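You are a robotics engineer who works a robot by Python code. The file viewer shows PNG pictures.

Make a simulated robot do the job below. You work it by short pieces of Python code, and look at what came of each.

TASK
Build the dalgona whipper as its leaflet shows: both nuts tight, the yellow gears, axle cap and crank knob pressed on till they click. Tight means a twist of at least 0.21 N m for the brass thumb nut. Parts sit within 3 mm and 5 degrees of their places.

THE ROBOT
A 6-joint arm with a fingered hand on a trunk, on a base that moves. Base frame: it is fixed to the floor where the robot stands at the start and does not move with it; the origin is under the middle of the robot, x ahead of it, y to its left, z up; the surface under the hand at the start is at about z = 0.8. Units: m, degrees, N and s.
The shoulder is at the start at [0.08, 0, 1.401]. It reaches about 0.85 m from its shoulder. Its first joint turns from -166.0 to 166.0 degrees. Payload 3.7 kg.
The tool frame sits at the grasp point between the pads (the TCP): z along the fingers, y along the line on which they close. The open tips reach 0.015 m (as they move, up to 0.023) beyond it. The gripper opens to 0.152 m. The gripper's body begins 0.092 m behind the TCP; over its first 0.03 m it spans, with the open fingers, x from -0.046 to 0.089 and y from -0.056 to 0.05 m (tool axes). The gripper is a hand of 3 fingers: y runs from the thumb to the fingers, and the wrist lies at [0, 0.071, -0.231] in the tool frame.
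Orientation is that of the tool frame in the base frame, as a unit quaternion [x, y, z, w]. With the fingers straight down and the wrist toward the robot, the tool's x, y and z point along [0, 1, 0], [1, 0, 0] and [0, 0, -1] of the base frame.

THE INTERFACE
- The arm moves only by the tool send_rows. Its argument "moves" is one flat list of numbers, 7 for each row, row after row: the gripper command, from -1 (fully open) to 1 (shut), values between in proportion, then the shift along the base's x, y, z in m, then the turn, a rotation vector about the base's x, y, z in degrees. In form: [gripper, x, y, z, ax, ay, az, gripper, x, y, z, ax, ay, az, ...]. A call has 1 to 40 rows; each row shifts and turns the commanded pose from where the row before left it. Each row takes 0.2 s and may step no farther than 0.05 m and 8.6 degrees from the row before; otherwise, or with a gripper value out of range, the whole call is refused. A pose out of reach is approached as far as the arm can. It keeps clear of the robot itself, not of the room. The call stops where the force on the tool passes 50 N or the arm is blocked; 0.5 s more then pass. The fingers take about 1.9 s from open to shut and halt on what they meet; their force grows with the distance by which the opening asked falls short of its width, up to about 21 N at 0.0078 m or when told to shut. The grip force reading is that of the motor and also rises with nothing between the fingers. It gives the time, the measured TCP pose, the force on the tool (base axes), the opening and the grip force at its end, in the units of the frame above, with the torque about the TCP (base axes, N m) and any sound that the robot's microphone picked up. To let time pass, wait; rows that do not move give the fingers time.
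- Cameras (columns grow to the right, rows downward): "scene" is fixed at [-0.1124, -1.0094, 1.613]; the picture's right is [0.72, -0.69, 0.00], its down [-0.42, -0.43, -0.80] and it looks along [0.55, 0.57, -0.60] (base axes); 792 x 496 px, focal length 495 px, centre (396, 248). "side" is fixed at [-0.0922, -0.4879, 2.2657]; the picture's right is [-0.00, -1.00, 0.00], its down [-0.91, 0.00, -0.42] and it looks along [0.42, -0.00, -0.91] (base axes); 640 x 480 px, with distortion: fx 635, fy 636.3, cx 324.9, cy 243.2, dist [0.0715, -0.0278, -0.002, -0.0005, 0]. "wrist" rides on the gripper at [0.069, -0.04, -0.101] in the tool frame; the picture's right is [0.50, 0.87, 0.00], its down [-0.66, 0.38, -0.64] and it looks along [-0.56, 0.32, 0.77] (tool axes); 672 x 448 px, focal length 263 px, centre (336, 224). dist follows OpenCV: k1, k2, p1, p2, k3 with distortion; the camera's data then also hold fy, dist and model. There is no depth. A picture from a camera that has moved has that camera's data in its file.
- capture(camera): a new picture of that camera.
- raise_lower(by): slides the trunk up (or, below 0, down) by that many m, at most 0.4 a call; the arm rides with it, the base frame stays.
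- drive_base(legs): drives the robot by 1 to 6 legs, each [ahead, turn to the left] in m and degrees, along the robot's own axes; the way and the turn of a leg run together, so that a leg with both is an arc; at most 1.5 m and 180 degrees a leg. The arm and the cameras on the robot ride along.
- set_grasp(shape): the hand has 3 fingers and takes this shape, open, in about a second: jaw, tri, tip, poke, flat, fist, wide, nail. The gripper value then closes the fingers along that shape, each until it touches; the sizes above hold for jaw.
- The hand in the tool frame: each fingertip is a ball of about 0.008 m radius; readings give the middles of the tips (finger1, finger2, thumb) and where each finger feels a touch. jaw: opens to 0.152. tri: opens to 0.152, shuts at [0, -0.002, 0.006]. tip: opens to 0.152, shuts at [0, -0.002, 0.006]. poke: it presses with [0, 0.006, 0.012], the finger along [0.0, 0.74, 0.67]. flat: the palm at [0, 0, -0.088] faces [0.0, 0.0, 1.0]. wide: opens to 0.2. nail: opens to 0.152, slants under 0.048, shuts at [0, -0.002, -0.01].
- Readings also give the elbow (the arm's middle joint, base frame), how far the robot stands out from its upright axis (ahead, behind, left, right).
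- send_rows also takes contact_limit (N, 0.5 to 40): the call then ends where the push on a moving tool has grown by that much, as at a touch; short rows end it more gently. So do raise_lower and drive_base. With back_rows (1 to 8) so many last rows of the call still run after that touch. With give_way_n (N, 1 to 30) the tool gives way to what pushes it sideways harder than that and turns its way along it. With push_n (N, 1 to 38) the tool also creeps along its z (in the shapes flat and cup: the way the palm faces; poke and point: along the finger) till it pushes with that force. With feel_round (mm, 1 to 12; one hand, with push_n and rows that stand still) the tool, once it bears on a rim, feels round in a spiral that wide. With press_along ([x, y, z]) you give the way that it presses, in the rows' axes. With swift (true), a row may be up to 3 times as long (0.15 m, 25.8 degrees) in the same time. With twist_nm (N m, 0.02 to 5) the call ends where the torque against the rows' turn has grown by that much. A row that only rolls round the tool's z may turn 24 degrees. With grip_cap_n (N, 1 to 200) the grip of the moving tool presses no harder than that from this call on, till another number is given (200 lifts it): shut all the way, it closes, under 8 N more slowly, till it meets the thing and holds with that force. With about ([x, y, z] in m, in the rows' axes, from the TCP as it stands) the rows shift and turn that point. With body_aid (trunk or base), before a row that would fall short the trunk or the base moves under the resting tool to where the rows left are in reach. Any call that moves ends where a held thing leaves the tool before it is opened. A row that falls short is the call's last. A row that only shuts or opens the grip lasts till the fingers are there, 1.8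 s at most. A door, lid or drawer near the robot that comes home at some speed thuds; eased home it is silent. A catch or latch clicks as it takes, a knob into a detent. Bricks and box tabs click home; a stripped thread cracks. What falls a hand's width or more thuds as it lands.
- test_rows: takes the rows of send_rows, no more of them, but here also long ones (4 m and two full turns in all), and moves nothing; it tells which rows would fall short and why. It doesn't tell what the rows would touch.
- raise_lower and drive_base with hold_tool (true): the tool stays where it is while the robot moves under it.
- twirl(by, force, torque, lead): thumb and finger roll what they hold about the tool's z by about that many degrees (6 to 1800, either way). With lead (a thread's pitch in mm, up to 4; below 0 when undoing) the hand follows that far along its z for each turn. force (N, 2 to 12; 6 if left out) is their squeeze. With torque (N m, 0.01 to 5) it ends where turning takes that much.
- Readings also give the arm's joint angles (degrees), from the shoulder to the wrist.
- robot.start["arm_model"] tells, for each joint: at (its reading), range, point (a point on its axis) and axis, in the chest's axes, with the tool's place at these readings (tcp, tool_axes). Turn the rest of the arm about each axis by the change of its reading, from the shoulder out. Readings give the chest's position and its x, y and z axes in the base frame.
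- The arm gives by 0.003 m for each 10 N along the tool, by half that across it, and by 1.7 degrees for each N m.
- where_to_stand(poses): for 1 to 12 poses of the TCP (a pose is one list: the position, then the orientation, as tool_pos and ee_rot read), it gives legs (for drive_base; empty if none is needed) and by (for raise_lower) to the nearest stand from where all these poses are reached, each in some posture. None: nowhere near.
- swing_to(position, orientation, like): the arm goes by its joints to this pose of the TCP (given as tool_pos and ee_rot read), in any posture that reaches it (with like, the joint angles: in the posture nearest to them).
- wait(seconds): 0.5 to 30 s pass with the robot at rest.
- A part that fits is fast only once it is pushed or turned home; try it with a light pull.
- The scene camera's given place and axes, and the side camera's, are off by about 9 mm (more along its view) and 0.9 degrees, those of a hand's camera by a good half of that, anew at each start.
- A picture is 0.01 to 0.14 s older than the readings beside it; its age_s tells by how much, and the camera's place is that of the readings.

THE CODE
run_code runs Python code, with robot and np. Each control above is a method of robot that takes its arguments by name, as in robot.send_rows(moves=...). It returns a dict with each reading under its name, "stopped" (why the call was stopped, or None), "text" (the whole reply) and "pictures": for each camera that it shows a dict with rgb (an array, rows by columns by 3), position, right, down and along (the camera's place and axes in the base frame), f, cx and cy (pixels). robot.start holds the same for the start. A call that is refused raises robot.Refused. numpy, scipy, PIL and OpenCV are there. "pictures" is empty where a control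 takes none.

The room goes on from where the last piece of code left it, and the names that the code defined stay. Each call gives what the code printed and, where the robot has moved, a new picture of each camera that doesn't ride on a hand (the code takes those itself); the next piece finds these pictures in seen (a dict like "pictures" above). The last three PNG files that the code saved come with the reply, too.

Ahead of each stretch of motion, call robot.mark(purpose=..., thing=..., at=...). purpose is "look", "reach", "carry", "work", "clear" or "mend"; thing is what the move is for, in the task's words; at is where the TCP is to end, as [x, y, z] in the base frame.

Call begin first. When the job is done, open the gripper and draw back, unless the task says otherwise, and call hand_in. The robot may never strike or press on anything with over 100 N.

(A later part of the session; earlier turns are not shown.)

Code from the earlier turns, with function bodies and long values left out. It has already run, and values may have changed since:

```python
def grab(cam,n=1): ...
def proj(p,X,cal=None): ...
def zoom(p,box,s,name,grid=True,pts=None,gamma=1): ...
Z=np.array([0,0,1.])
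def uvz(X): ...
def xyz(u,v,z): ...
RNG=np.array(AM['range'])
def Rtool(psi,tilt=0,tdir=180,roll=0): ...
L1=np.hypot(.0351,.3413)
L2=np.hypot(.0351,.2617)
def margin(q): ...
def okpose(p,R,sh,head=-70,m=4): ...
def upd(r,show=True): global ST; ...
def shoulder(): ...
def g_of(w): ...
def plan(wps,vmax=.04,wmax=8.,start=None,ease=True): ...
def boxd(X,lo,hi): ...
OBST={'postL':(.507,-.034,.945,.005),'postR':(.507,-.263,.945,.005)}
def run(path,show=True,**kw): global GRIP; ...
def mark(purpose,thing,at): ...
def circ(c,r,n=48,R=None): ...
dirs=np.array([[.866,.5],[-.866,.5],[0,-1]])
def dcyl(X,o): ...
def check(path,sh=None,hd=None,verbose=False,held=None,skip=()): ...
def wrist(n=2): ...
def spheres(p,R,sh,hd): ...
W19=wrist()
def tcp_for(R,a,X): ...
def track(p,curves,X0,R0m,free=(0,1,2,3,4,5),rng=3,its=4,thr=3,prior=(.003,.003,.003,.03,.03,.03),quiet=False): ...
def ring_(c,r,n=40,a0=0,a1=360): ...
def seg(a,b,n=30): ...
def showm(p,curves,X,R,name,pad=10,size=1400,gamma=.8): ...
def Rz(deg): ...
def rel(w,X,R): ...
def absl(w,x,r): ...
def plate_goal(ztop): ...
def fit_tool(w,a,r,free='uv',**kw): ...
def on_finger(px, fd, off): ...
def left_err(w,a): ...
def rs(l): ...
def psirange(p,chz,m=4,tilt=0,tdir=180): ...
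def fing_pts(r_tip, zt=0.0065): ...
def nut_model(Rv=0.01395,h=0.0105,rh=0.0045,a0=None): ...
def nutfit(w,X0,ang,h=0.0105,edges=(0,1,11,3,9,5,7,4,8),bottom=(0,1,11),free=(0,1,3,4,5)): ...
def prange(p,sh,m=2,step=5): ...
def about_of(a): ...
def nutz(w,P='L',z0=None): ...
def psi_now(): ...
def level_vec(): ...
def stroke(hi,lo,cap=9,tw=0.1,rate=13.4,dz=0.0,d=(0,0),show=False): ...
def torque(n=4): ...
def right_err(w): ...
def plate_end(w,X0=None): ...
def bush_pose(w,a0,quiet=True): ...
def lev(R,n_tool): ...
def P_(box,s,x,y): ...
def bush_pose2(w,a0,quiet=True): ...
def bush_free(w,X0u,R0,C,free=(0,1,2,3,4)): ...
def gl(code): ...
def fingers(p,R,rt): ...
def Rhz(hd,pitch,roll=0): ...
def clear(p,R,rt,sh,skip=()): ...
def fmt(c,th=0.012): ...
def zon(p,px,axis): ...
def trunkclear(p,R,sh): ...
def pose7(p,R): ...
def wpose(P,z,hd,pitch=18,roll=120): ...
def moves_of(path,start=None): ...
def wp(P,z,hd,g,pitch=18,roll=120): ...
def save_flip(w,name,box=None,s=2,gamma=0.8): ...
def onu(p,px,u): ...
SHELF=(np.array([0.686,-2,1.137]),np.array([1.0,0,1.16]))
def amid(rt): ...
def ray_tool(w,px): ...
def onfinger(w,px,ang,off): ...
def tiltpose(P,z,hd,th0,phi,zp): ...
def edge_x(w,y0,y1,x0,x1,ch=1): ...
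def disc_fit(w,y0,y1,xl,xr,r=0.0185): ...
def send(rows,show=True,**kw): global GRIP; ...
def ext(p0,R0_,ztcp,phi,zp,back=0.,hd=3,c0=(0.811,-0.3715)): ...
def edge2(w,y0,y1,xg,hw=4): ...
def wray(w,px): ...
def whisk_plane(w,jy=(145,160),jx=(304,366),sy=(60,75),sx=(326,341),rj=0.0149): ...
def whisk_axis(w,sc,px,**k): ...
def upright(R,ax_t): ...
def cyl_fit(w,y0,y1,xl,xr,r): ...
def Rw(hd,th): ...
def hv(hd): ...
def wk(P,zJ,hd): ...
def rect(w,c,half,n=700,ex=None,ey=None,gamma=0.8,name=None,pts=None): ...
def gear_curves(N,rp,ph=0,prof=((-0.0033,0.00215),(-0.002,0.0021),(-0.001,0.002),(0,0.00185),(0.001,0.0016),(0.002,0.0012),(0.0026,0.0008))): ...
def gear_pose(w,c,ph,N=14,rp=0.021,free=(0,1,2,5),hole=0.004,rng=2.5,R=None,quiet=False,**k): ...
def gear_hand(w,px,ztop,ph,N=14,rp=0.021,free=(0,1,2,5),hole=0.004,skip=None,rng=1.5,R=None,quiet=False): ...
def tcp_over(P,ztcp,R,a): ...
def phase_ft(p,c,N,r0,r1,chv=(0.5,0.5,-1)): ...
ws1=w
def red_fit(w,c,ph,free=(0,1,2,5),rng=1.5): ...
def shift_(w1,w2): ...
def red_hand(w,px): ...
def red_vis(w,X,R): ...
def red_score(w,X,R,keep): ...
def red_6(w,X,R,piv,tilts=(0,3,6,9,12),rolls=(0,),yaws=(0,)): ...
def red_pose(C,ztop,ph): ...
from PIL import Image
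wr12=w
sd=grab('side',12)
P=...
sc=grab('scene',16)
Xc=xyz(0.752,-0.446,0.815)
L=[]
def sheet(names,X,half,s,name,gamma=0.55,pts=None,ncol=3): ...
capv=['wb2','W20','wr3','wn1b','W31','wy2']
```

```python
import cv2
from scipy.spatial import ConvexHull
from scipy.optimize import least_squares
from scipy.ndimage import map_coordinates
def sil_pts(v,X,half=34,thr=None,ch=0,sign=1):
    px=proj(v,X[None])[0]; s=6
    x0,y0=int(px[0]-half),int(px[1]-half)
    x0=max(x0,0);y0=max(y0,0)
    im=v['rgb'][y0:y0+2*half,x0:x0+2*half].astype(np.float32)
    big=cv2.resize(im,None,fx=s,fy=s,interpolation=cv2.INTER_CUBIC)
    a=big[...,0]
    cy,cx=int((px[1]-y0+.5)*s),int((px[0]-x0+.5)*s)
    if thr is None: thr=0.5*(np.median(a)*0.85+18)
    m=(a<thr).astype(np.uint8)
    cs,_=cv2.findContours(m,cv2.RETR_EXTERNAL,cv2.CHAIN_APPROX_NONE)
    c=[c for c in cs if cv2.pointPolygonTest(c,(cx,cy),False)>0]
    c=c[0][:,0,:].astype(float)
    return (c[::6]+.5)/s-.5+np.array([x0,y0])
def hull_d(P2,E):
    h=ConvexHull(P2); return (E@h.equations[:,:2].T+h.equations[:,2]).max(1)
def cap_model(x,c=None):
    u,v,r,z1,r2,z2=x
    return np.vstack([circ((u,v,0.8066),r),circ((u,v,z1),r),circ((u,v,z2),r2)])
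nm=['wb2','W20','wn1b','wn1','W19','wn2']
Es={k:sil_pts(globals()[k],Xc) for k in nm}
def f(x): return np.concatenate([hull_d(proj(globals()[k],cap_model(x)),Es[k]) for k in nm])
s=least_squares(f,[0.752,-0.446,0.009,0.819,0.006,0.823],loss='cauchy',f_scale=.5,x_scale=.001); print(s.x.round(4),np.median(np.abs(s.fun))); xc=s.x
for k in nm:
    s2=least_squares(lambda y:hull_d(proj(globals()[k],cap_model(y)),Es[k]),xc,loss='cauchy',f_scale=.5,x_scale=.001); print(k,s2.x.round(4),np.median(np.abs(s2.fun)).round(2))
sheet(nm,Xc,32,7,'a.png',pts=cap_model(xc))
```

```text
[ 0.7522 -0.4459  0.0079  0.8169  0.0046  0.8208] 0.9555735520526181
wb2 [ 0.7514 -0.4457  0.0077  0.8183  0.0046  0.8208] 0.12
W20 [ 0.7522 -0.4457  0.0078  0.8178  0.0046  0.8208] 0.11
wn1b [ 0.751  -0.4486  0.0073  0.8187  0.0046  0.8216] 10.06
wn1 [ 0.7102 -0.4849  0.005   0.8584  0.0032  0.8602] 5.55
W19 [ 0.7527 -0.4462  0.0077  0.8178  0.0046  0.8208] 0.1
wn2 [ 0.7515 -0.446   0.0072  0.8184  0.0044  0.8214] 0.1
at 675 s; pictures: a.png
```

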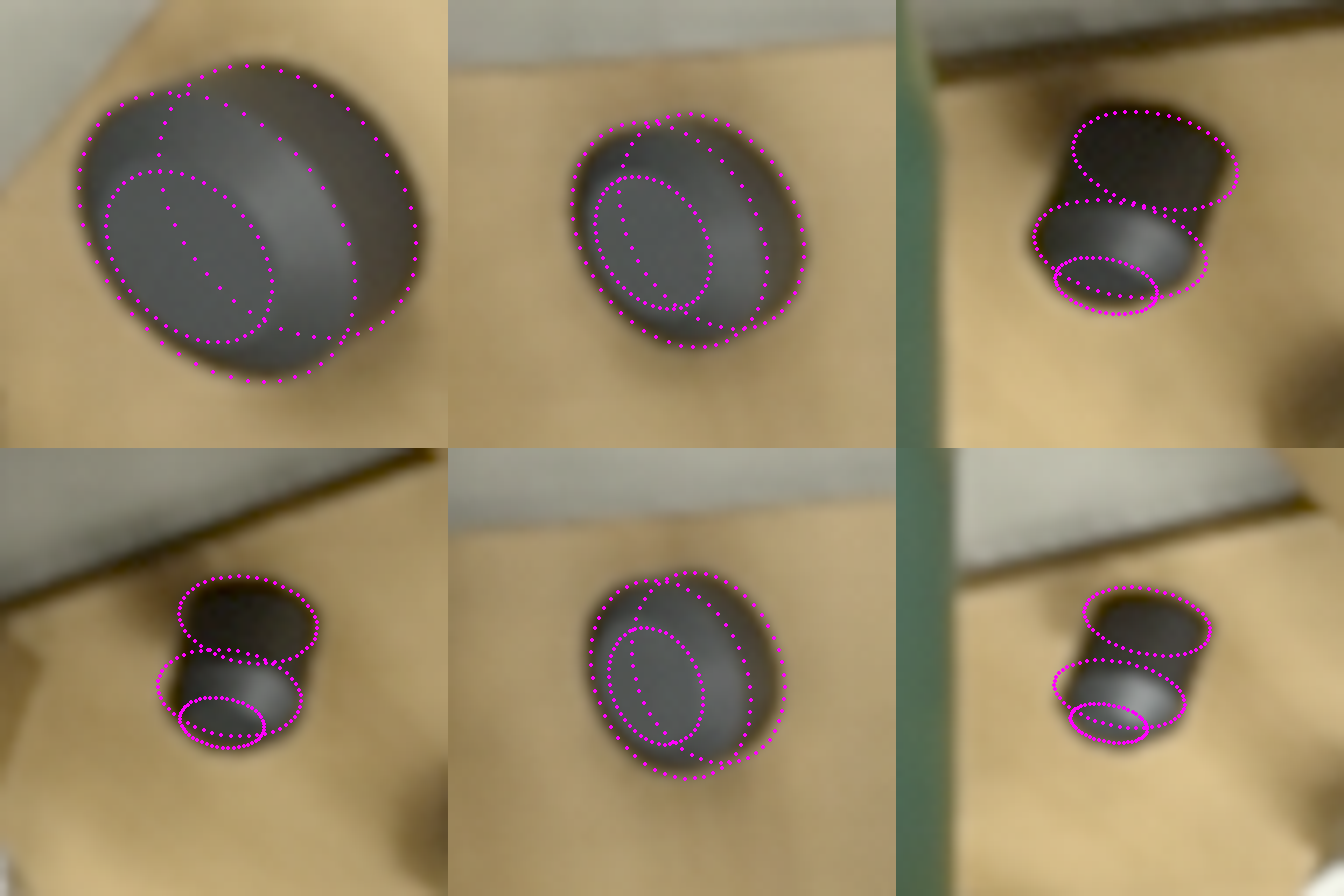

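```python
def boxpts(lo,hi,n=12):
    P=[]
    for ax in range(3):
        o=[i for i in range(3) if i!=ax]
        for a in (lo,hi):
            for b in (lo,hi):
                for t in np.linspace(0,1,n):
                    p=[0,0,0]; p[ax]=lo[ax]+(hi[ax]-lo[ax])*t; p[o[0]]=a[o[0]]; p[o[1]]=b[o[1]]; P.append(xyz(*p))
    return np.array(P)
Bp=np.vstack([boxpts((0.78,-0.46,0.888),(0.843,-0.34,0.910)),boxpts((0.78,-0.46,0.8066),(0.843,-0.452,0.888))])
Xr=xyz(0.78,-0.455,0.87)
sheet(['wn1','wn2','W30','wy1','W19','W31'],Xr,75,3,'a.png',gamma=0.7,pts=Bp)
sheet(['wn1','wn2','W30','wy1','W19','W31'],Xr,75,3,'b.png',gamma=0.7)
```

```text
at 675 s; pictures: a.png, b.png
```

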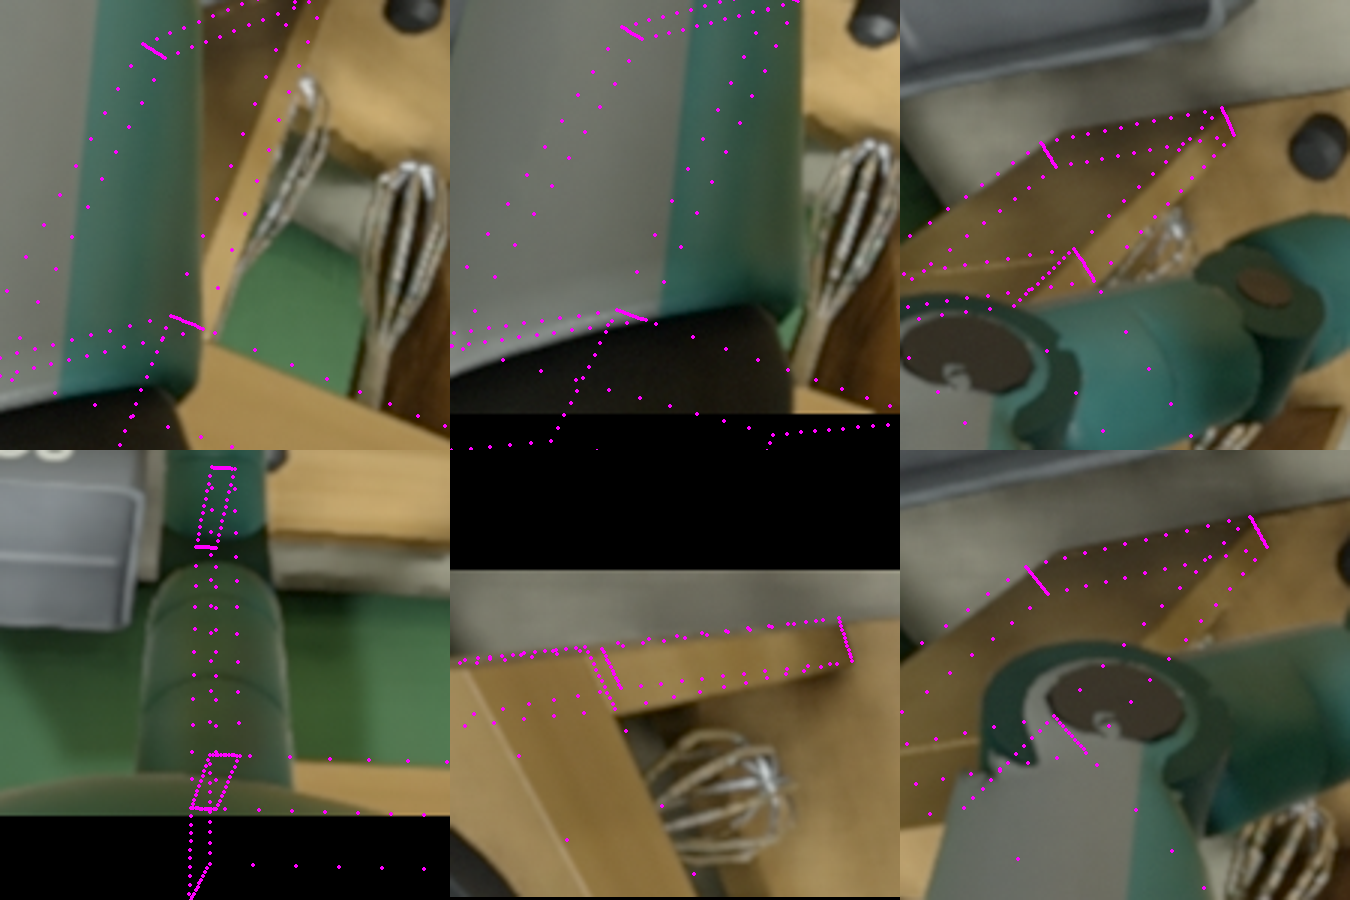

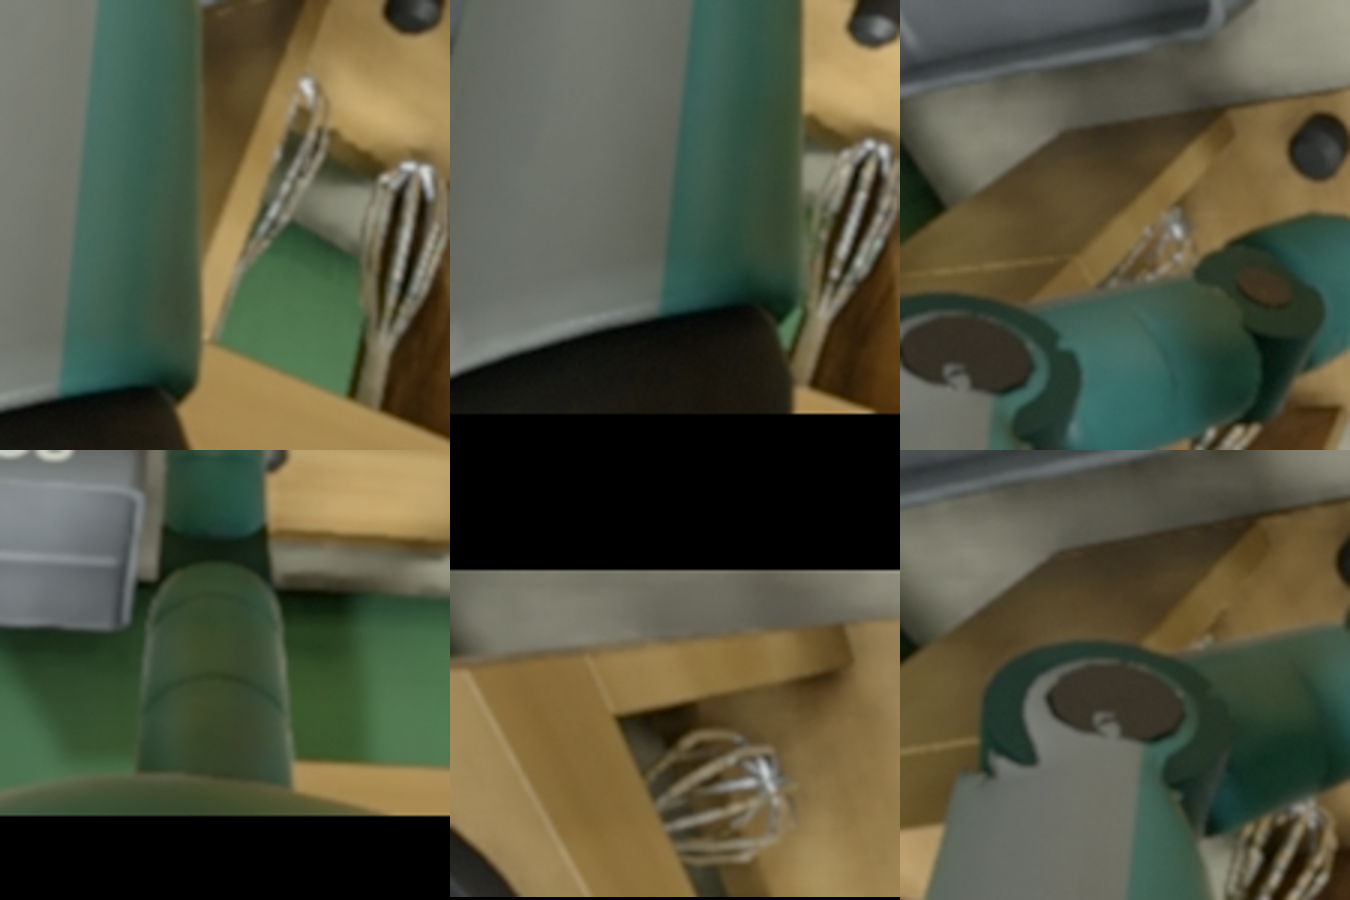

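```python
zoom(sc,(480,255,590,365),8,'a.png',gamma=0.7,pts=proj(sc,Bp))
for k in ('ws1','wy5','wy1','W30'):
    print(k,uvz(globals()[k]['position']))
zoom(ws1,(0,0,672,448),2,'b.png',gamma=0.7,pts=proj(ws1,Bp))
zoom(W19,(60,0,300,200),5,'c.png',gamma=0.7,pts=proj(W19,Bp))
print(SHELF, shoulder(), uvz(shoulder()[0]))
```

```text
ws1 [ 0.4789 -0.5909  0.948 ]
wy5 [ 0.4521 -0.5188  0.9481]
wy1 [ 0.516  -0.4858  0.9475]
W30 [ 0.6555 -0.5217  1.0257]
(array([ 0.686, -2.   ,  1.137]), array([1.  , 0.  , 1.16])) (array([ 0.1154, -0.3266,  1.4766]), np.float64(-70.47606054184435)) [ 0.2225 -0.2655  1.4766]
at 675 s; pictures: a.png, b.png, c.png
```

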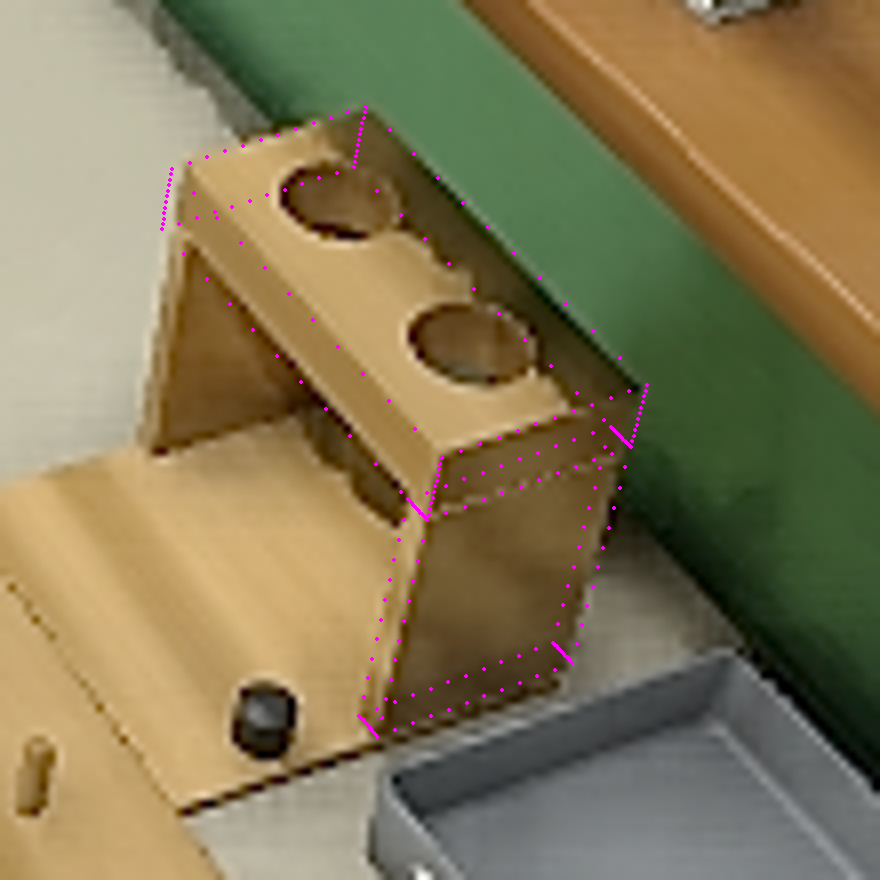

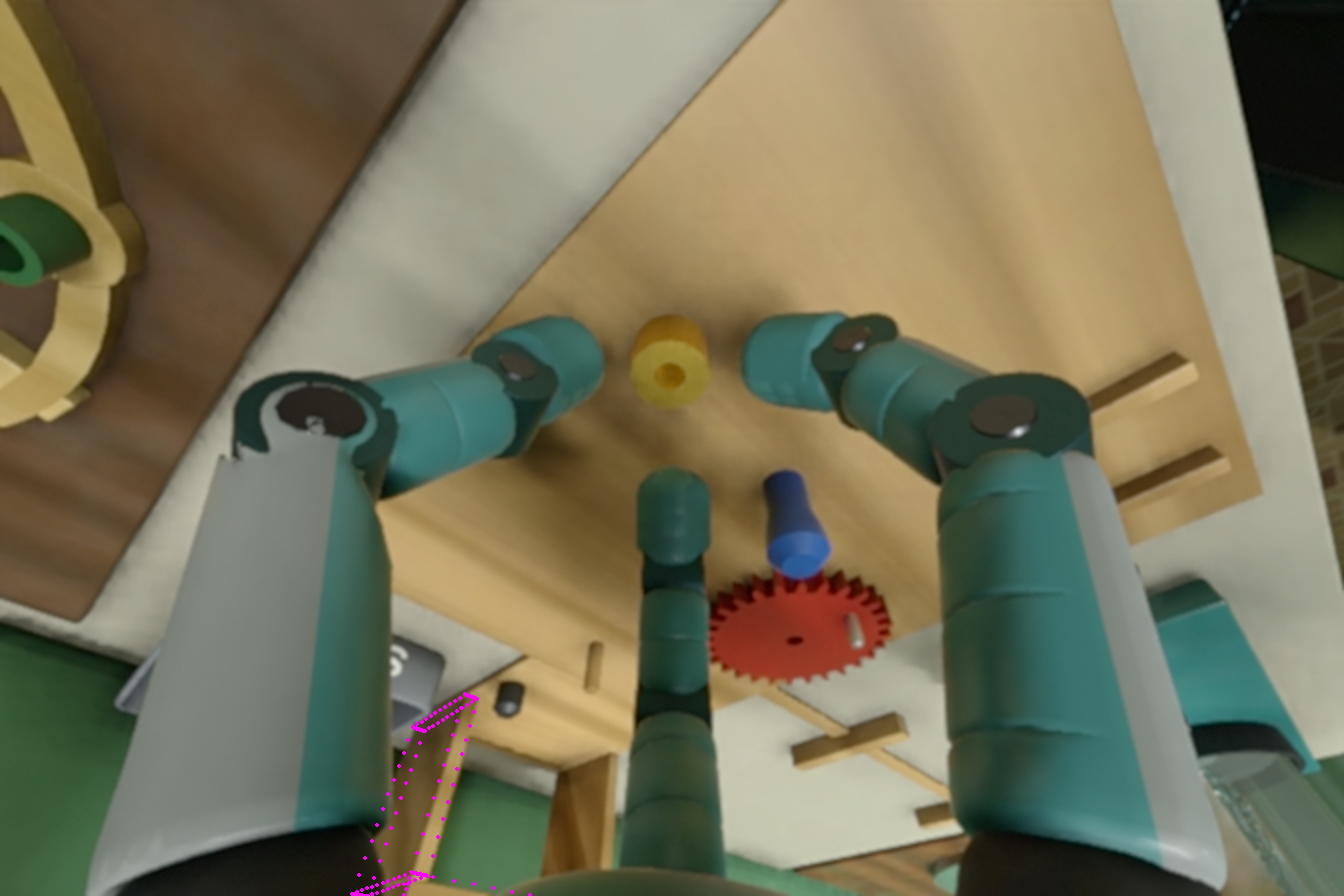

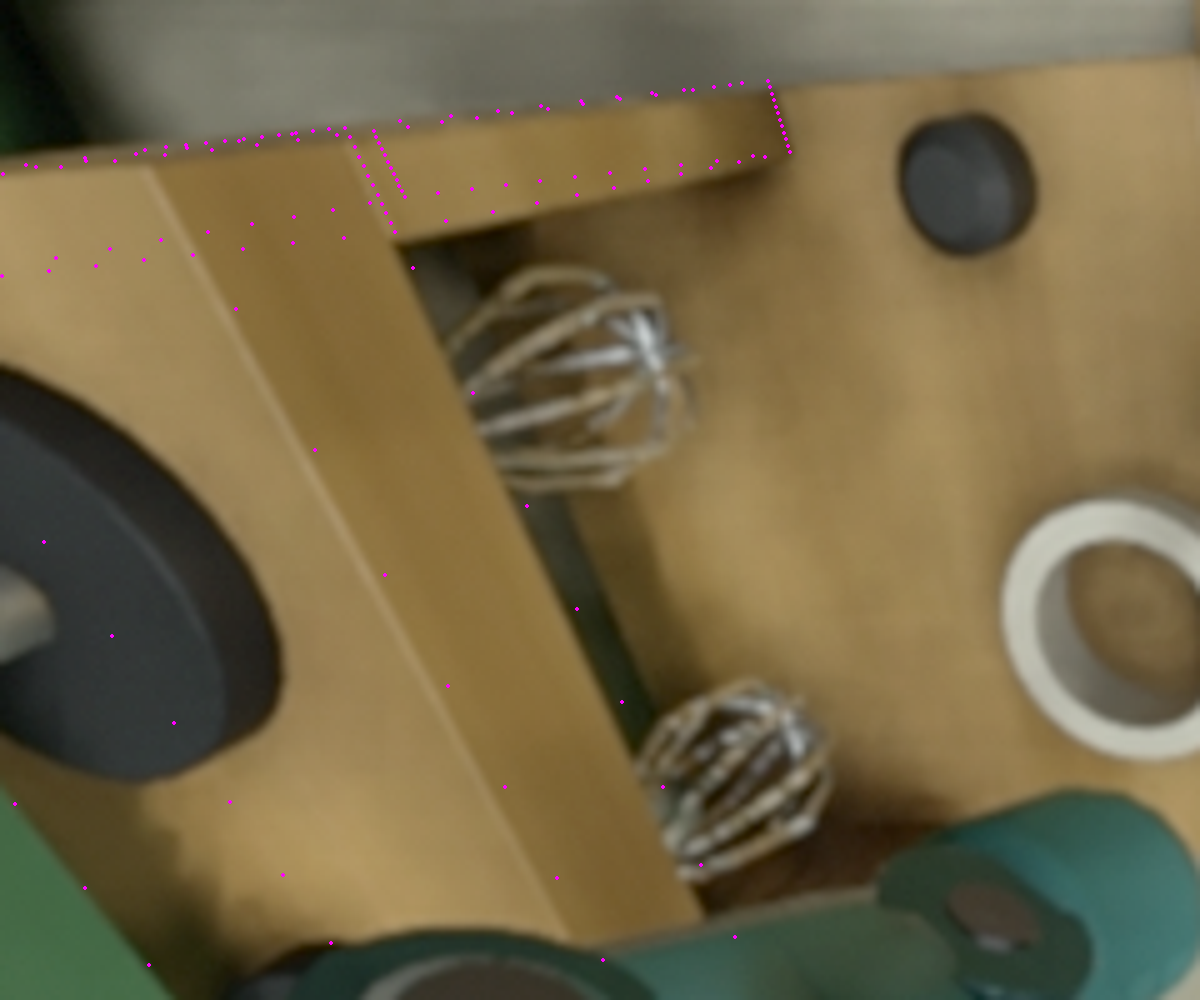

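```python
OBST.pop('rack',None)
OBST['rtop']=((0.7803,-0.460,0.887),(0.843,-0.34,0.910))
OBST['rwall']=((0.7803,-0.460,0.80),(0.843,-0.4505,0.888))
OBST['lwall']=((0.7803,-0.35,0.80),(0.843,-0.34,0.888))
OBST['bin']=((0.75,-0.62,0.80),(0.87,-0.486,0.831))
CAP=np.array([0.7518,-0.4459])
def palm(p,R):
    a=np.linspace(0,2*np.pi,24,endpoint=False)
    return [(p+R@np.array([0.042*np.cos(t),0.042*np.sin(t),z]),0.005) for t in a for z in (-0.094,-0.11,-0.135)]
def clear2(p,R,rt,sh):
    q=okpose(p,R,sh,-70.5,0)
    if q is None: return None
    sp=spheres(p,R,sh,-70.5)[1][1:]+fingers(p,R,rt)+palm(p,R)
    X=uvz(np.array([a for a,b in sp])); rr=np.array([b for a,b in sp])
    o={'shelf':(boxd(X,*SHELF)-rr).min()}
    for k in ('rtop','rwall','lwall','bin','peg1','peg2','wall','knob'):
        v=OBST[k]; o[k]=((boxd(X,np.array(v[0]),np.array(v[1])) if len(v)==2 else dcyl(X,v))-rr).min()
    return q,o
s0=shoulder()[0]
import time; t0=time.time()
for ch in (1.30,1.34,1.38,1.42):
    shx=s0.copy(); shx[2]=ch
    out=[]
    for psi in range(-180,180,10):
        R=Rtool(psi,4,180); p=tcp_for(R,np.array([0,0,0.006]),(*CAP,0.8165))
        c=clear2(p,R,0.019,shx)
        if c: out.append((psi,round(margin(c[0])),round(c[1]['shelf']*1000),round(min(v for k,v in c[1].items() if k!='shelf')*1000)))
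    print(ch,out)
print(time.time()-t0)
```

```text
1.3 []
1.34 []
1.38 []
1.42 []
0.05399823188781738
at 675 s; pictures: none, as the robot has not moved
```

```python
print(L1,L2,RNG)
for ch in (1.18,1.22,1.26,1.30,1.34,1.38):
    shx=s0.copy(); shx[2]=ch
    for tilt in (0,5,10,15,20,30):
        out=[]
        for psi in range(-180,180,20):
            R=Rtool(psi,tilt,180); p=xyz(*tcp_for(R,np.array([0,0,0.006]),(*CAP,0.8165)))
            c=clear2(p,R,0.019,shx)
            if c: out.append((psi,round(margin(c[0])),round(c[1]['shelf']*1000),round(min(v for k,v in c[1].items() if k!='shelf')*1000)))
        if out: print(ch,tilt,out)
```

```text
0.343100131157072 0.26404336765008884 [[-164.  164.]
 [ -66.  124.]
 [   0.    0.]
 [   2.  147.]
 [-164.  164.]
 [-115.   55.]
 [-172.  172.]]
1.18 0 [(-100, 6, 47, -3), (60, 5, 47, -20), (80, 12, 47, -20)]
1.18 5 [(-100, 5, 49, -2), (60, 4, 45, -23)]
1.18 30 [(-180, 19, 148, -6)]
1.22 0 [(-140, 26, 47, -19), (-120, 18, 47, -8), (-100, 8, 39, -3), (60, 5, 31, -20), (80, 17, 47, -20), (100, 25, 47, -19)]
1.22 5 [(-120, 18, 51, -3), (-100, 10, 49, -2), (-80, 4, 35, -15), (40, 5, 28, -15), (60, 9, 45, -23), (80, 17, 47, -21)]
1.22 10 [(-100, 10, 53, -1), (-80, 3, 47, -13), (40, 2, 41, -13), (60, 9, 44, -17)]
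1.22 15 [(-80, 2, 52, -11), (40, 1, 41, -11)]
1.22 30 [(-180, 24, 148, -6), (-160, 48, 145, -3), (140, 20, 137, 5)]
1.26 0 [(-180, 14, 47, -20), (-160, 36, 47, -20), (-140, 32, 47, -19), (-120, 18, 42, -8), (80, 16, 36, -20), (100, 30, 47, -19), (120, 38, 47, -8), (140, 16, 47, -3)]
1.26 5 [(-160, 37, 56, -21), (-140, 33, 53, -13), (-120, 24, 51, -3), (-100, 13, 42, -2), (60, 13, 31, -23), (80, 23, 46, -21), (100, 32, 49, -13), (120, 39, 51, -3)]
1.26 10 [(-140, 35, 64, -10), (-120, 25, 57, 2), (-100, 16, 53, -1), (-80, 10, 40, -13), (40, 9, 29, -13), (60, 15, 43, -17), (80, 24, 48, -14), (100, 33, 53, -10)]
1.26 15 [(-120, 26, 68, 3), (-100, 16, 58, 0), (-80, 8, 51, -11), (-60, 4, 39, -16), (-40, 3, 24, -13), (-20, 1, 17, -5), (0, 2, 20, 3), (20, 3, 30, 0), (40, 8, 40, -11), (60, 15, 46, -16), (80, 25, 52, -13)]
1.26 20 [(-100, 17, 69, 2), (-80, 9, 57, -10), (-60, 3, 49, -10), (20, 2, 38, 2), (40, 8, 43, -10), (60, 17, 49, -10)]
1.26 30 [(-180, 30, 148, -6), (-160, 55, 145, -3), (-80, 11, 80, -2), (-60, 4, 63, -6), (20, 4, 45, 5), (120, 48, 120, -11), (140, 22, 137, 5)]
1.3 0 [(-180, 16, 47, -20), (-160, 33, 47, -20), (-140, 22, 45, -19), (-120, 2, 33, -8), (100, 21, 39, -19), (120, 32, 45, -8), (140, 19, 47, -3)]
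1.3 5 [(-180, 18, 57, -23), (-160, 39, 56, -21), (-140, 31, 53, -13), (-120, 18, 47, -3), (80, 18, 36, -21), (100, 31, 46, -13), (120, 40, 51, -3), (140, 19, 53, -2)]
1.3 10 [(-180, 20, 72, -17), (-160, 44, 70, -14), (-140, 37, 64, -10), (-120, 27, 57, 2), (-100, 12, 46, -1), (60, 16, 32, -17), (80, 29, 45, -14), (100, 39, 53, -10), (120, 44, 57, 2), (140, 20, 64, -1)]
1.3 15 [(-180, 22, 90, -16), (-160, 47, 87, -13), (-140, 42, 79, -5), (-120, 32, 68, 3), (-100, 22, 58, 0), (-80, 10, 43, -11), (20, 1, 11, 0), (40, 16, 30, -11), (60, 22, 42, -16), (80, 32, 52, -13), (100, 42, 58, -5), (120, 46, 68, 3), (140, 21, 79, 0)]
1.3 20 [(-160, 51, 107, -7), (-140, 45, 97, -2), (-120, 33, 83, -2), (-100, 23, 69, 2), (-80, 16, 57, -10), (-60, 11, 41, -10), (-40, 7, 31, -7), (-20, 7, 23, -2), (0, 9, 25, -2), (20, 11, 32, 2), (40, 15, 39, -10), (60, 23, 49, -10), (80, 34, 57, -7), (100, 46, 69, -2), (120, 48, 83, -2)]
1.3 30 [(-180, 38, 148, -6), (-160, 53, 145, -3), (-120, 37, 120, -11), (-100, 26, 100, 5), (-80, 17, 80, -2), (-60, 11, 63, -6), (-40, 8, 52, -3), (-20, 7, 45, -3), (0, 8, 43, -11), (20, 12, 45, 5), (40, 19, 52, -2), (60, 29, 63, -6), (80, 41, 80, -3), (120, 53, 120, -11), (140, 24, 137, 5), (160, 1, 145, -2)]
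1.34 0 [(-180, 19, 47, -20), (-160, 22, 47, -20), (-140, 7, 36, -19), (100, 4, 20, -19), (120, 21, 37, -8), (140, 22, 45, -3)]
1.34 5 [(-180, 21, 57, -23), (-160, 30, 56, -21), (-140, 19, 53, -13), (100, 20, 38, -13), (120, 30, 50, -3), (140, 22, 53, -2)]
1.34 10 [(-180, 24, 72, -17), (-160, 35, 70, -14), (-140, 27, 64, -10), (-120, 13, 55, 2), (80, 18, 37, -14), (100, 29, 50, -10), (120, 37, 57, 2), (140, 23, 64, -1)]
1.34 15 [(-180, 28, 90, -16), (-160, 39, 87, -13), (-140, 32, 79, -5), (-120, 22, 68, 3), (-100, 7, 52, 0), (60, 16, 34, -16), (80, 28, 47, -13), (100, 36, 58, -5), (120, 42, 68, 3), (140, 24, 79, 0)]
1.34 20 [(-180, 33, 110, -10), (-160, 42, 107, -7), (-140, 35, 97, -2), (-120, 27, 83, -2), (-100, 17, 69, 2), (-80, 4, 49, -10), (20, 3, 15, 2), (40, 17, 31, -10), (60, 27, 44, -10), (80, 35, 57, -7), (100, 42, 69, -2), (120, 46, 83, -2), (140, 25, 97, 2)]
1.34 30 [(-180, 48, 148, -6), (-160, 44, 145, -3), (-140, 39, 137, -3), (-120, 33, 120, -11), (-100, 27, 100, 5), (-80, 22, 80, -2), (-60, 19, 63, -6), (-40, 17, 51, -3), (-20, 16, 42, -3), (0, 17, 41, -11), (20, 21, 45, 5), (40, 27, 52, -2), (60, 36, 63, -6), (80, 45, 80, -3), (100, 49, 100, -3), (120, 51, 120, -11), (140, 27, 137, 5), (160, 7, 145, -2)]
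1.38 0 [(-180, 15, 43, -20), (-160, 3, 36, -20), (140, 14, 36, -3)]
1.38 5 [(-180, 23, 57, -23), (-160, 15, 56, -21), (120, 16, 41, -3), (140, 24, 53, -2)]
1.38 10 [(-180, 29, 72, -17), (-160, 23, 70, -14), (-140, 10, 64, -10), (100, 15, 41, -10), (120, 25, 57, 2), (140, 27, 64, -1)]
1.38 15 [(-180, 33, 90, -16), (-160, 27, 87, -13), (-140, 18, 79, -5), (80, 13, 38, -13), (100, 24, 57, -5), (120, 31, 68, 3), (140, 28, 79, 0)]
1.38 20 [(-180, 35, 110, -10), (-160, 30, 107, -7), (-140, 22, 97, -2), (-120, 10, 83, -2), (60, 11, 35, -10), (80, 23, 54, -7), (100, 30, 69, -2), (120, 35, 83, -2), (140, 29, 97, 2), (160, 1, 107, -10)]
1.38 30 [(-180, 36, 148, -6), (-160, 31, 145, -3), (-140, 25, 137, -3), (-120, 18, 120, -11), (-100, 10, 100, 5), (-80, 1, 77, -2), (0, 6, 31, -11), (20, 15, 38, 5), (40, 22, 51, -2), (60, 29, 63, -6), (80, 34, 80, -3), (100, 38, 100, -3), (120, 40, 120, -11), (140, 34, 137, 5), (160, 22, 145, -2)]
at 675 s; pictures: none, as the robot has not moved
```

```python
shx=s0.copy(); shx[2]=1.35
for rt in (0.0185,0.015):
  print('rt',rt)
  for tilt in (0,2,4,6,8):
    best=[]
    for tdir in (range(120,280,20) if tilt else [180]):
        for psi in range(118,146,2):
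            R=Rtool(psi,tilt,tdir); p=xyz(*tcp_for(R,np.array([0,0,0.006]),(*CAP,0.8160)))
            c=clear2(p,R,rt,shx)
            if c:
                hs=[(R@np.array([d[0]*.014,d[1]*.014,0]))[2] for d in dirs]
                best.append((round(min(c[1].values())*1000,1),psi,tdir,np.round(np.array(hs)*1000,1).tolist(),{k:round(v*1000,1) for k,v in c[1].items() if v<0.008}))
    best.sort(key=lambda a:-a[0]); print(tilt,*best[:2],sep='\n   ')
print(dirs)
```

```text
rt 0.0185
0
   (np.float64(0.5), 132, 180, [0.0, 0.0, 0.0], {'rtop': np.float64(0.5), 'rwall': np.float64(1.4), 'bin': np.float64(4.7)})
   (np.float64(-0.4), 134, 180, [0.0, 0.0, 0.0], {'rtop': np.float64(-0.4), 'rwall': np.float64(0.4), 'bin': np.float64(5.4)})
2
   (np.float64(1.9), 132, 200, [-0.5, 0.3, 0.2], {'rtop': np.float64(2.1), 'rwall': np.float64(1.9), 'bin': np.float64(4.6)})
   (np.float64(1.8), 132, 180, [-0.5, 0.2, 0.3], {'rtop': np.float64(2.1), 'rwall': np.float64(1.8), 'bin': np.float64(4.9)})
4
   (np.float64(3.3), 130, 200, [-1.0, 0.6, 0.3], {'rtop': np.float64(3.4), 'rwall': np.float64(3.3), 'bin': np.float64(3.7)})
   (np.float64(3.2), 130, 180, [-1.0, 0.3, 0.6], {'rtop': np.float64(3.4), 'rwall': np.float64(3.2), 'bin': np.float64(4.5)})
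6
   (np.float64(4.1), 128, 180, [-1.4, 0.5, 0.9], {'rtop': np.float64(4.4), 'rwall': np.float64(4.6), 'bin': np.float64(4.1)})
   (np.float64(3.7), 128, 160, [-1.3, 0.1, 1.2], {'rtop': np.float64(3.7), 'rwall': np.float64(4.3), 'bin': np.float64(5.1)})
8
   (np.float64(4.8), 126, 160, [-1.8, 0.1, 1.6], {'rtop': np.float64(4.8), 'rwall': np.float64(5.6), 'bin': np.float64(5.2)})
   (np.float64(4.6), 128, 160, [-1.7, 0.1, 1.7], {'rtop': np.float64(4.8), 'rwall': np.float64(4.6), 'bin': np.float64(5.8)})
rt 0.015
0
   (np.float64(0.6), 132, 180, [0.0, 0.0, 0.0], {'rtop': np.float64(0.6), 'rwall': np.float64(0.8), 'bin': np.float64(6.9)})
   (np.float64(-0.4), 134, 180, [0.0, 0.0, 0.0], {'rtop': np.float64(-0.4), 'rwall': np.float64(-0.3), 'bin': np.float64(7.6)})
2
   (np.float64(1.9), 130, 180, [-0.5, 0.2, 0.3], {'rtop': np.float64(1.9), 'rwall': np.float64(2.3), 'bin': np.float64(6.7)})
   (np.float64(1.8), 130, 200, [-0.5, 0.3, 0.2], {'rtop': np.float64(1.8), 'rwall': np.float64(2.5), 'bin': np.float64(6.3)})
4
   (np.float64(3.1), 130, 200, [-1.0, 0.6, 0.3], {'rtop': np.float64(3.4), 'rwall': np.float64(3.1), 'bin': np.float64(6.2)})
   (np.float64(3.0), 128, 180, [-1.0, 0.4, 0.6], {'rtop': np.float64(3.0), 'rwall': np.float64(3.9), 'bin': np.float64(6.2)})
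6
   (np.float64(4.5), 128, 180, [-1.4, 0.5, 0.9], {'rtop': np.float64(4.5), 'rwall': np.float64(4.5), 'bin': np.float64(6.5)})
   (np.float64(4.1), 128, 200, [-1.4, 1.0, 0.5], {'rtop': np.float64(4.1), 'rwall': np.float64(4.9), 'bin': np.float64(5.4)})
8
   (np.float64(5.4), 126, 180, [-1.9, 0.8, 1.1], {'rtop': np.float64(5.4), 'rwall': np.float64(6.2), 'bin': np.float64(6.1)})
   (np.float64(5.2), 128, 200, [-1.9, 1.3, 0.6], {'rtop': np.float64(5.2), 'rwall': np.float64(5.5), 'bin': np.float64(5.3)})
[[ 0.866  0.5  ]
 [-0.866  0.5  ]
 [ 0.    -1.   ]]
at 675 s; pictures: none, as the robot has not moved
```

```python
gC=g_of(0.024)
for tgt,R in [((0.655,-0.43,0.995),Rtool(128,18,180)),((0.665,-0.435,0.995),Rtool(128,22,180))]:
    path=plan([((0.52,-0.27,1.0),Rtool(126,4,180),gC),(tgt,R,gC)],vmax=0.04)
    check(path)
    print(robot.test_rows(moves=moves_of(path))['text'][:300])
    for dz in (0,-0.04,-0.08,-0.127):
        shx=s0+Z*dz
        c=clear2(xyz(*tgt)+Z*dz,R,0.02,shx); print(dz,c[0].round(0),{k:round(v*1000) for k,v in c[1].items() if v<0.05})
```

```text
rows 9 min shelf,table,obst,margin [0.024 0.227 0.02  9.356] {'axle': 0.02} max dq [8. 3. 0. 6. 3. 6. 6.] end q [ -31.    8.    0.  103.  -19.  -61. -140.]
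every row is in reach
fingertips at the last pose, as now bent (base frame): [[0.446, -0.627, 0.984], [0.477, -0.616, 0.993], [0.47, -0.65, 0.994]]
0 [ -31.    8.    0.  103.  -19.  -61. -140.] {'shelf': 28}
-0.04 [ -31.    8.    0.  103.  -19.  -61. -140.] {'shelf': 47}
-0.08 [ -31.    8.    0.  103.  -19.  -61. -140.] {}
-0.127 [ -31.    8.    0.  103.  -19.  -61. -140.] {'peg1': 38, 'peg2': 28, 'knob': 49}
rows 9 min shelf,table,obst,margin [0.023 0.224 0.02  9.469] {'axle': 0.02} max dq [8. 4. 0. 6. 4. 7. 6.] end q [ -30.    7.    0.  102.  -18.  -56. -138.]
every row is in reach
fingertips at the last pose, as now bent (base frame): [[0.454, -0.636, 0.983], [0.485, -0.625, 0.994], [0.477, -0.658, 0.995]]
0 [ -30.    7.    0.  102.  -18.  -56. -138.] {'shelf': 28}
-0.04 [ -30.    7.    0.  102.  -18.  -56. -138.] {'shelf': 48}
-0.08 [ -30.    7.    0.  102.  -18.  -56. -138.] {}
-0.127 [ -30.    7.    0.  102.  -18.  -56. -138.] {'peg1': 38, 'peg2': 28, 'knob': 49}
at 675 s; pictures: scene, side
```

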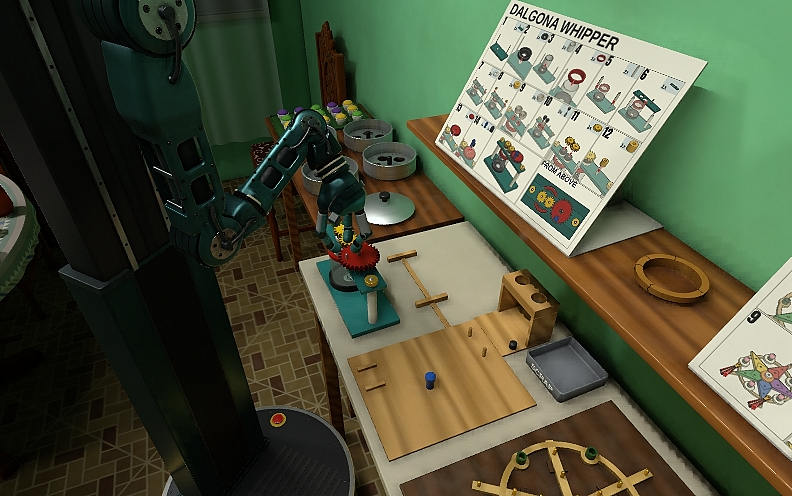

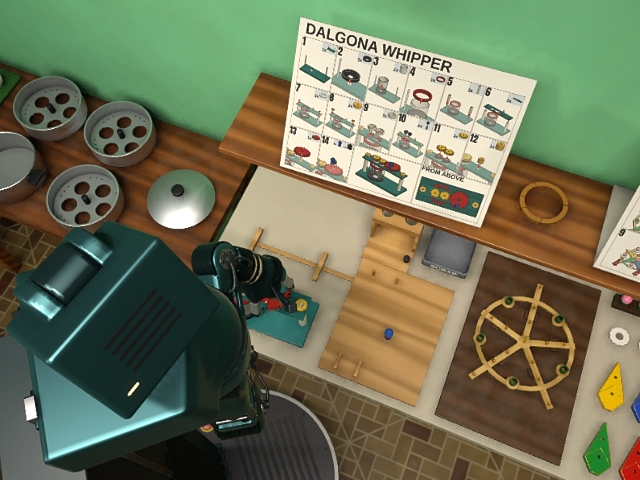

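```python
mark('reach','axle cap',(0.7518,-0.4459,0.822))
path=plan([((0.52,-0.27,1.0),Rtool(126,4,180),gC),((0.645,-0.425,0.995),Rtool(128,18,180),gC)],vmax=0.04)
check(path); r=run(path)
if not r['stopped']:
    r=robot.raise_lower(by=-0.127); upd(r,True)
sh=shoulder()[0]; print(uvz(sh))
aC=np.array([0,0,0.006])
Rp=Rtool(128,11,180); pp=tcp_for(Rp,aC,(CAP[0]-0.006,CAP[1],0.838))
path=plan([((0.70,-0.44,0.86),Rtool(128,14,180),gC),(pp,Rp,gC)],vmax=0.03)
for p,R,g in path:
    c=clear2(p,R,0.0198,sh); print(uvz(p).round(3),c[0].round(0),{k:round(v*1000) for k,v in c[1].items() if v<0.03})
print(robot.test_rows(moves=moves_of(path))['text'][:300])
```

```text
rows 9 min shelf,table,obst,margin [0.033 0.227 0.02  9.243] {'axle': 0.02} max dq [8. 3. 0. 5. 3. 6. 6.] end q [ -31.    6.    0.  105.  -19.  -61. -140.]
t 677.9 stop None | uvz [ 0.6445 -0.4234  0.9973] psi 126.5 zaxis [ 0.305 -0.006 -0.952] F [-1.3  0.1 -0.6] T [ 0.02  -0.025  0.02 ] w 0.0253 gf 0.1 q [-32.1, 5.7, 0.0, 105.4, -19.9, -61.9, -139.2] ch 1.477
    fingertips: [[0.0185, 0.0099, 0.0055], [-0.0169, 0.0105, 0.0062], [0.0003, -0.0206, 0.0054]]
    joints allow a turn about the tool's z of: [90.0, -20.0]
t 679.9 stop None | uvz [ 0.644  -0.4239  0.8718] psi 126.5 zaxis [ 0.305 -0.008 -0.952] F [-0.7 -0.3 -0.1] T [ 0.006  0.013 -0.02 ] w 0.0253 gf 0.1 q [-32.2, 5.7, 0.0, 105.6, -20.0, -62.1, -139.2] ch 1.352
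    fingertips: [[0.0185, 0.0099, 0.0055], [-0.0169, 0.0105, 0.0062], [0.0003, -0.0206, 0.0054]]
[ 0.2238 -0.2667  1.3523]
[ 0.657 -0.428  0.87 ] [ -32.    8.    0.  102.  -20.  -62. -139.] {'peg2': 29}
[ 0.682 -0.436  0.865] [ -32.   13.    0.   95.  -21.  -61. -139.] {'peg2': 18}
[ 0.707 -0.441  0.858] [ -33.   19.    0.   86.  -22.  -60. -138.] {'peg2': 8}
[ 0.732 -0.445  0.849] [ -34.   24.    0.   76.  -23.  -57. -136.] {'rtop': 22, 'rwall': 21, 'bin': 21, 'peg2': 14}
[ 0.745 -0.446  0.844] [ -34.   27.    0.   70.  -24.  -56. -134.] {'rtop': 11, 'rwall': 11, 'bin': 17, 'peg2': 19}
every row is in reach
fingertips at the last pose, as now bent (base frame): [[0.523, -0.674, 0.832], [0.556, -0.663, 0.837], [0.549, -0.698, 0.838]]
at 680 s; pictures: scene, side
```

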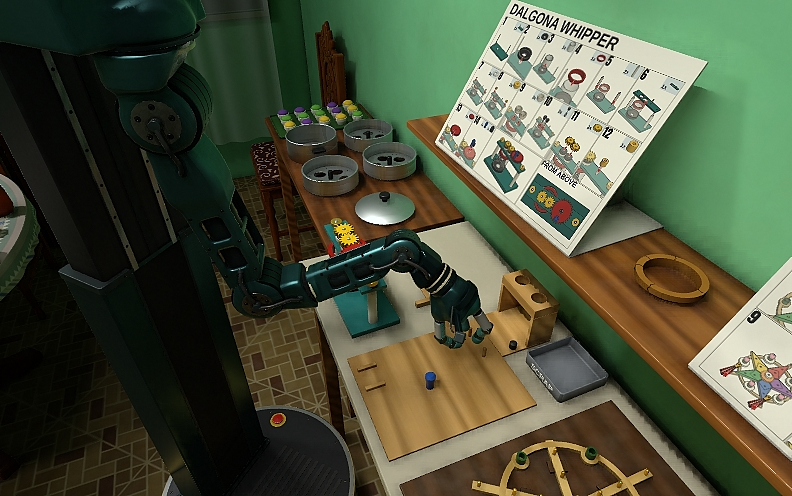

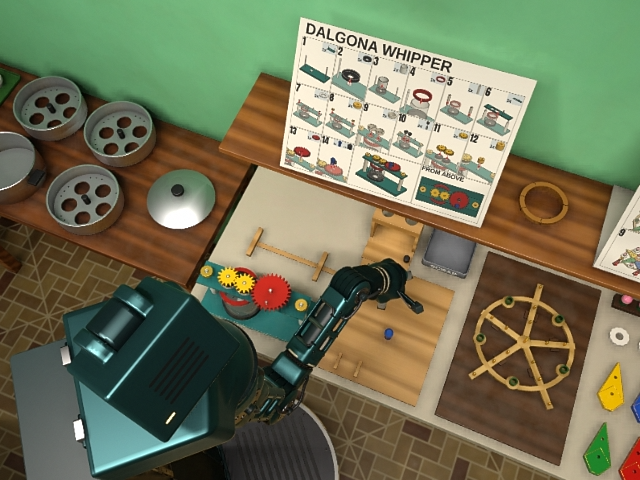

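```python
sd13=grab('side',10); wc0=wrist(4)
zoom(sd13,(185,250,335,350),8,'b.png')
path=plan([((0.705,-0.44,0.864),Rtool(128,14,180),gC),(pp,Rp,gC)],vmax=0.03)
r=run(path)
wc1=wrist(6)
Image.fromarray(wc1['rgb']).resize((1344,896),Image.LANCZOS).save('w.png')
zoom(wc1,(270,130,400,260),8,'a.png',gamma=0.6,pts=proj(wc1,cap_model([*CAP,0.0078,0.818,0.0048,0.821])))
```

```text
t 681.4 stop None | uvz [ 0.7441 -0.4457  0.8419] psi 127.5 zaxis [ 0.192  0.003 -0.981] F [ 0.2 -0.2 -0.4] T [ 0.029 -0.021 -0.01 ] w 0.0253 gf 0.0 q [-33.9, 27.2, 0.0, 70.0, -24.0, -55.7, -134.8] ch 1.352
    fingertips: [[0.0185, 0.0099, 0.0055], [-0.0169, 0.0105, 0.0062], [0.0003, -0.0206, 0.0054]]
    joints allow a turn about the tool's z of: [80.0, -20.0]
at 681 s; pictures: scene, side, b.png, w.png, a.png
```

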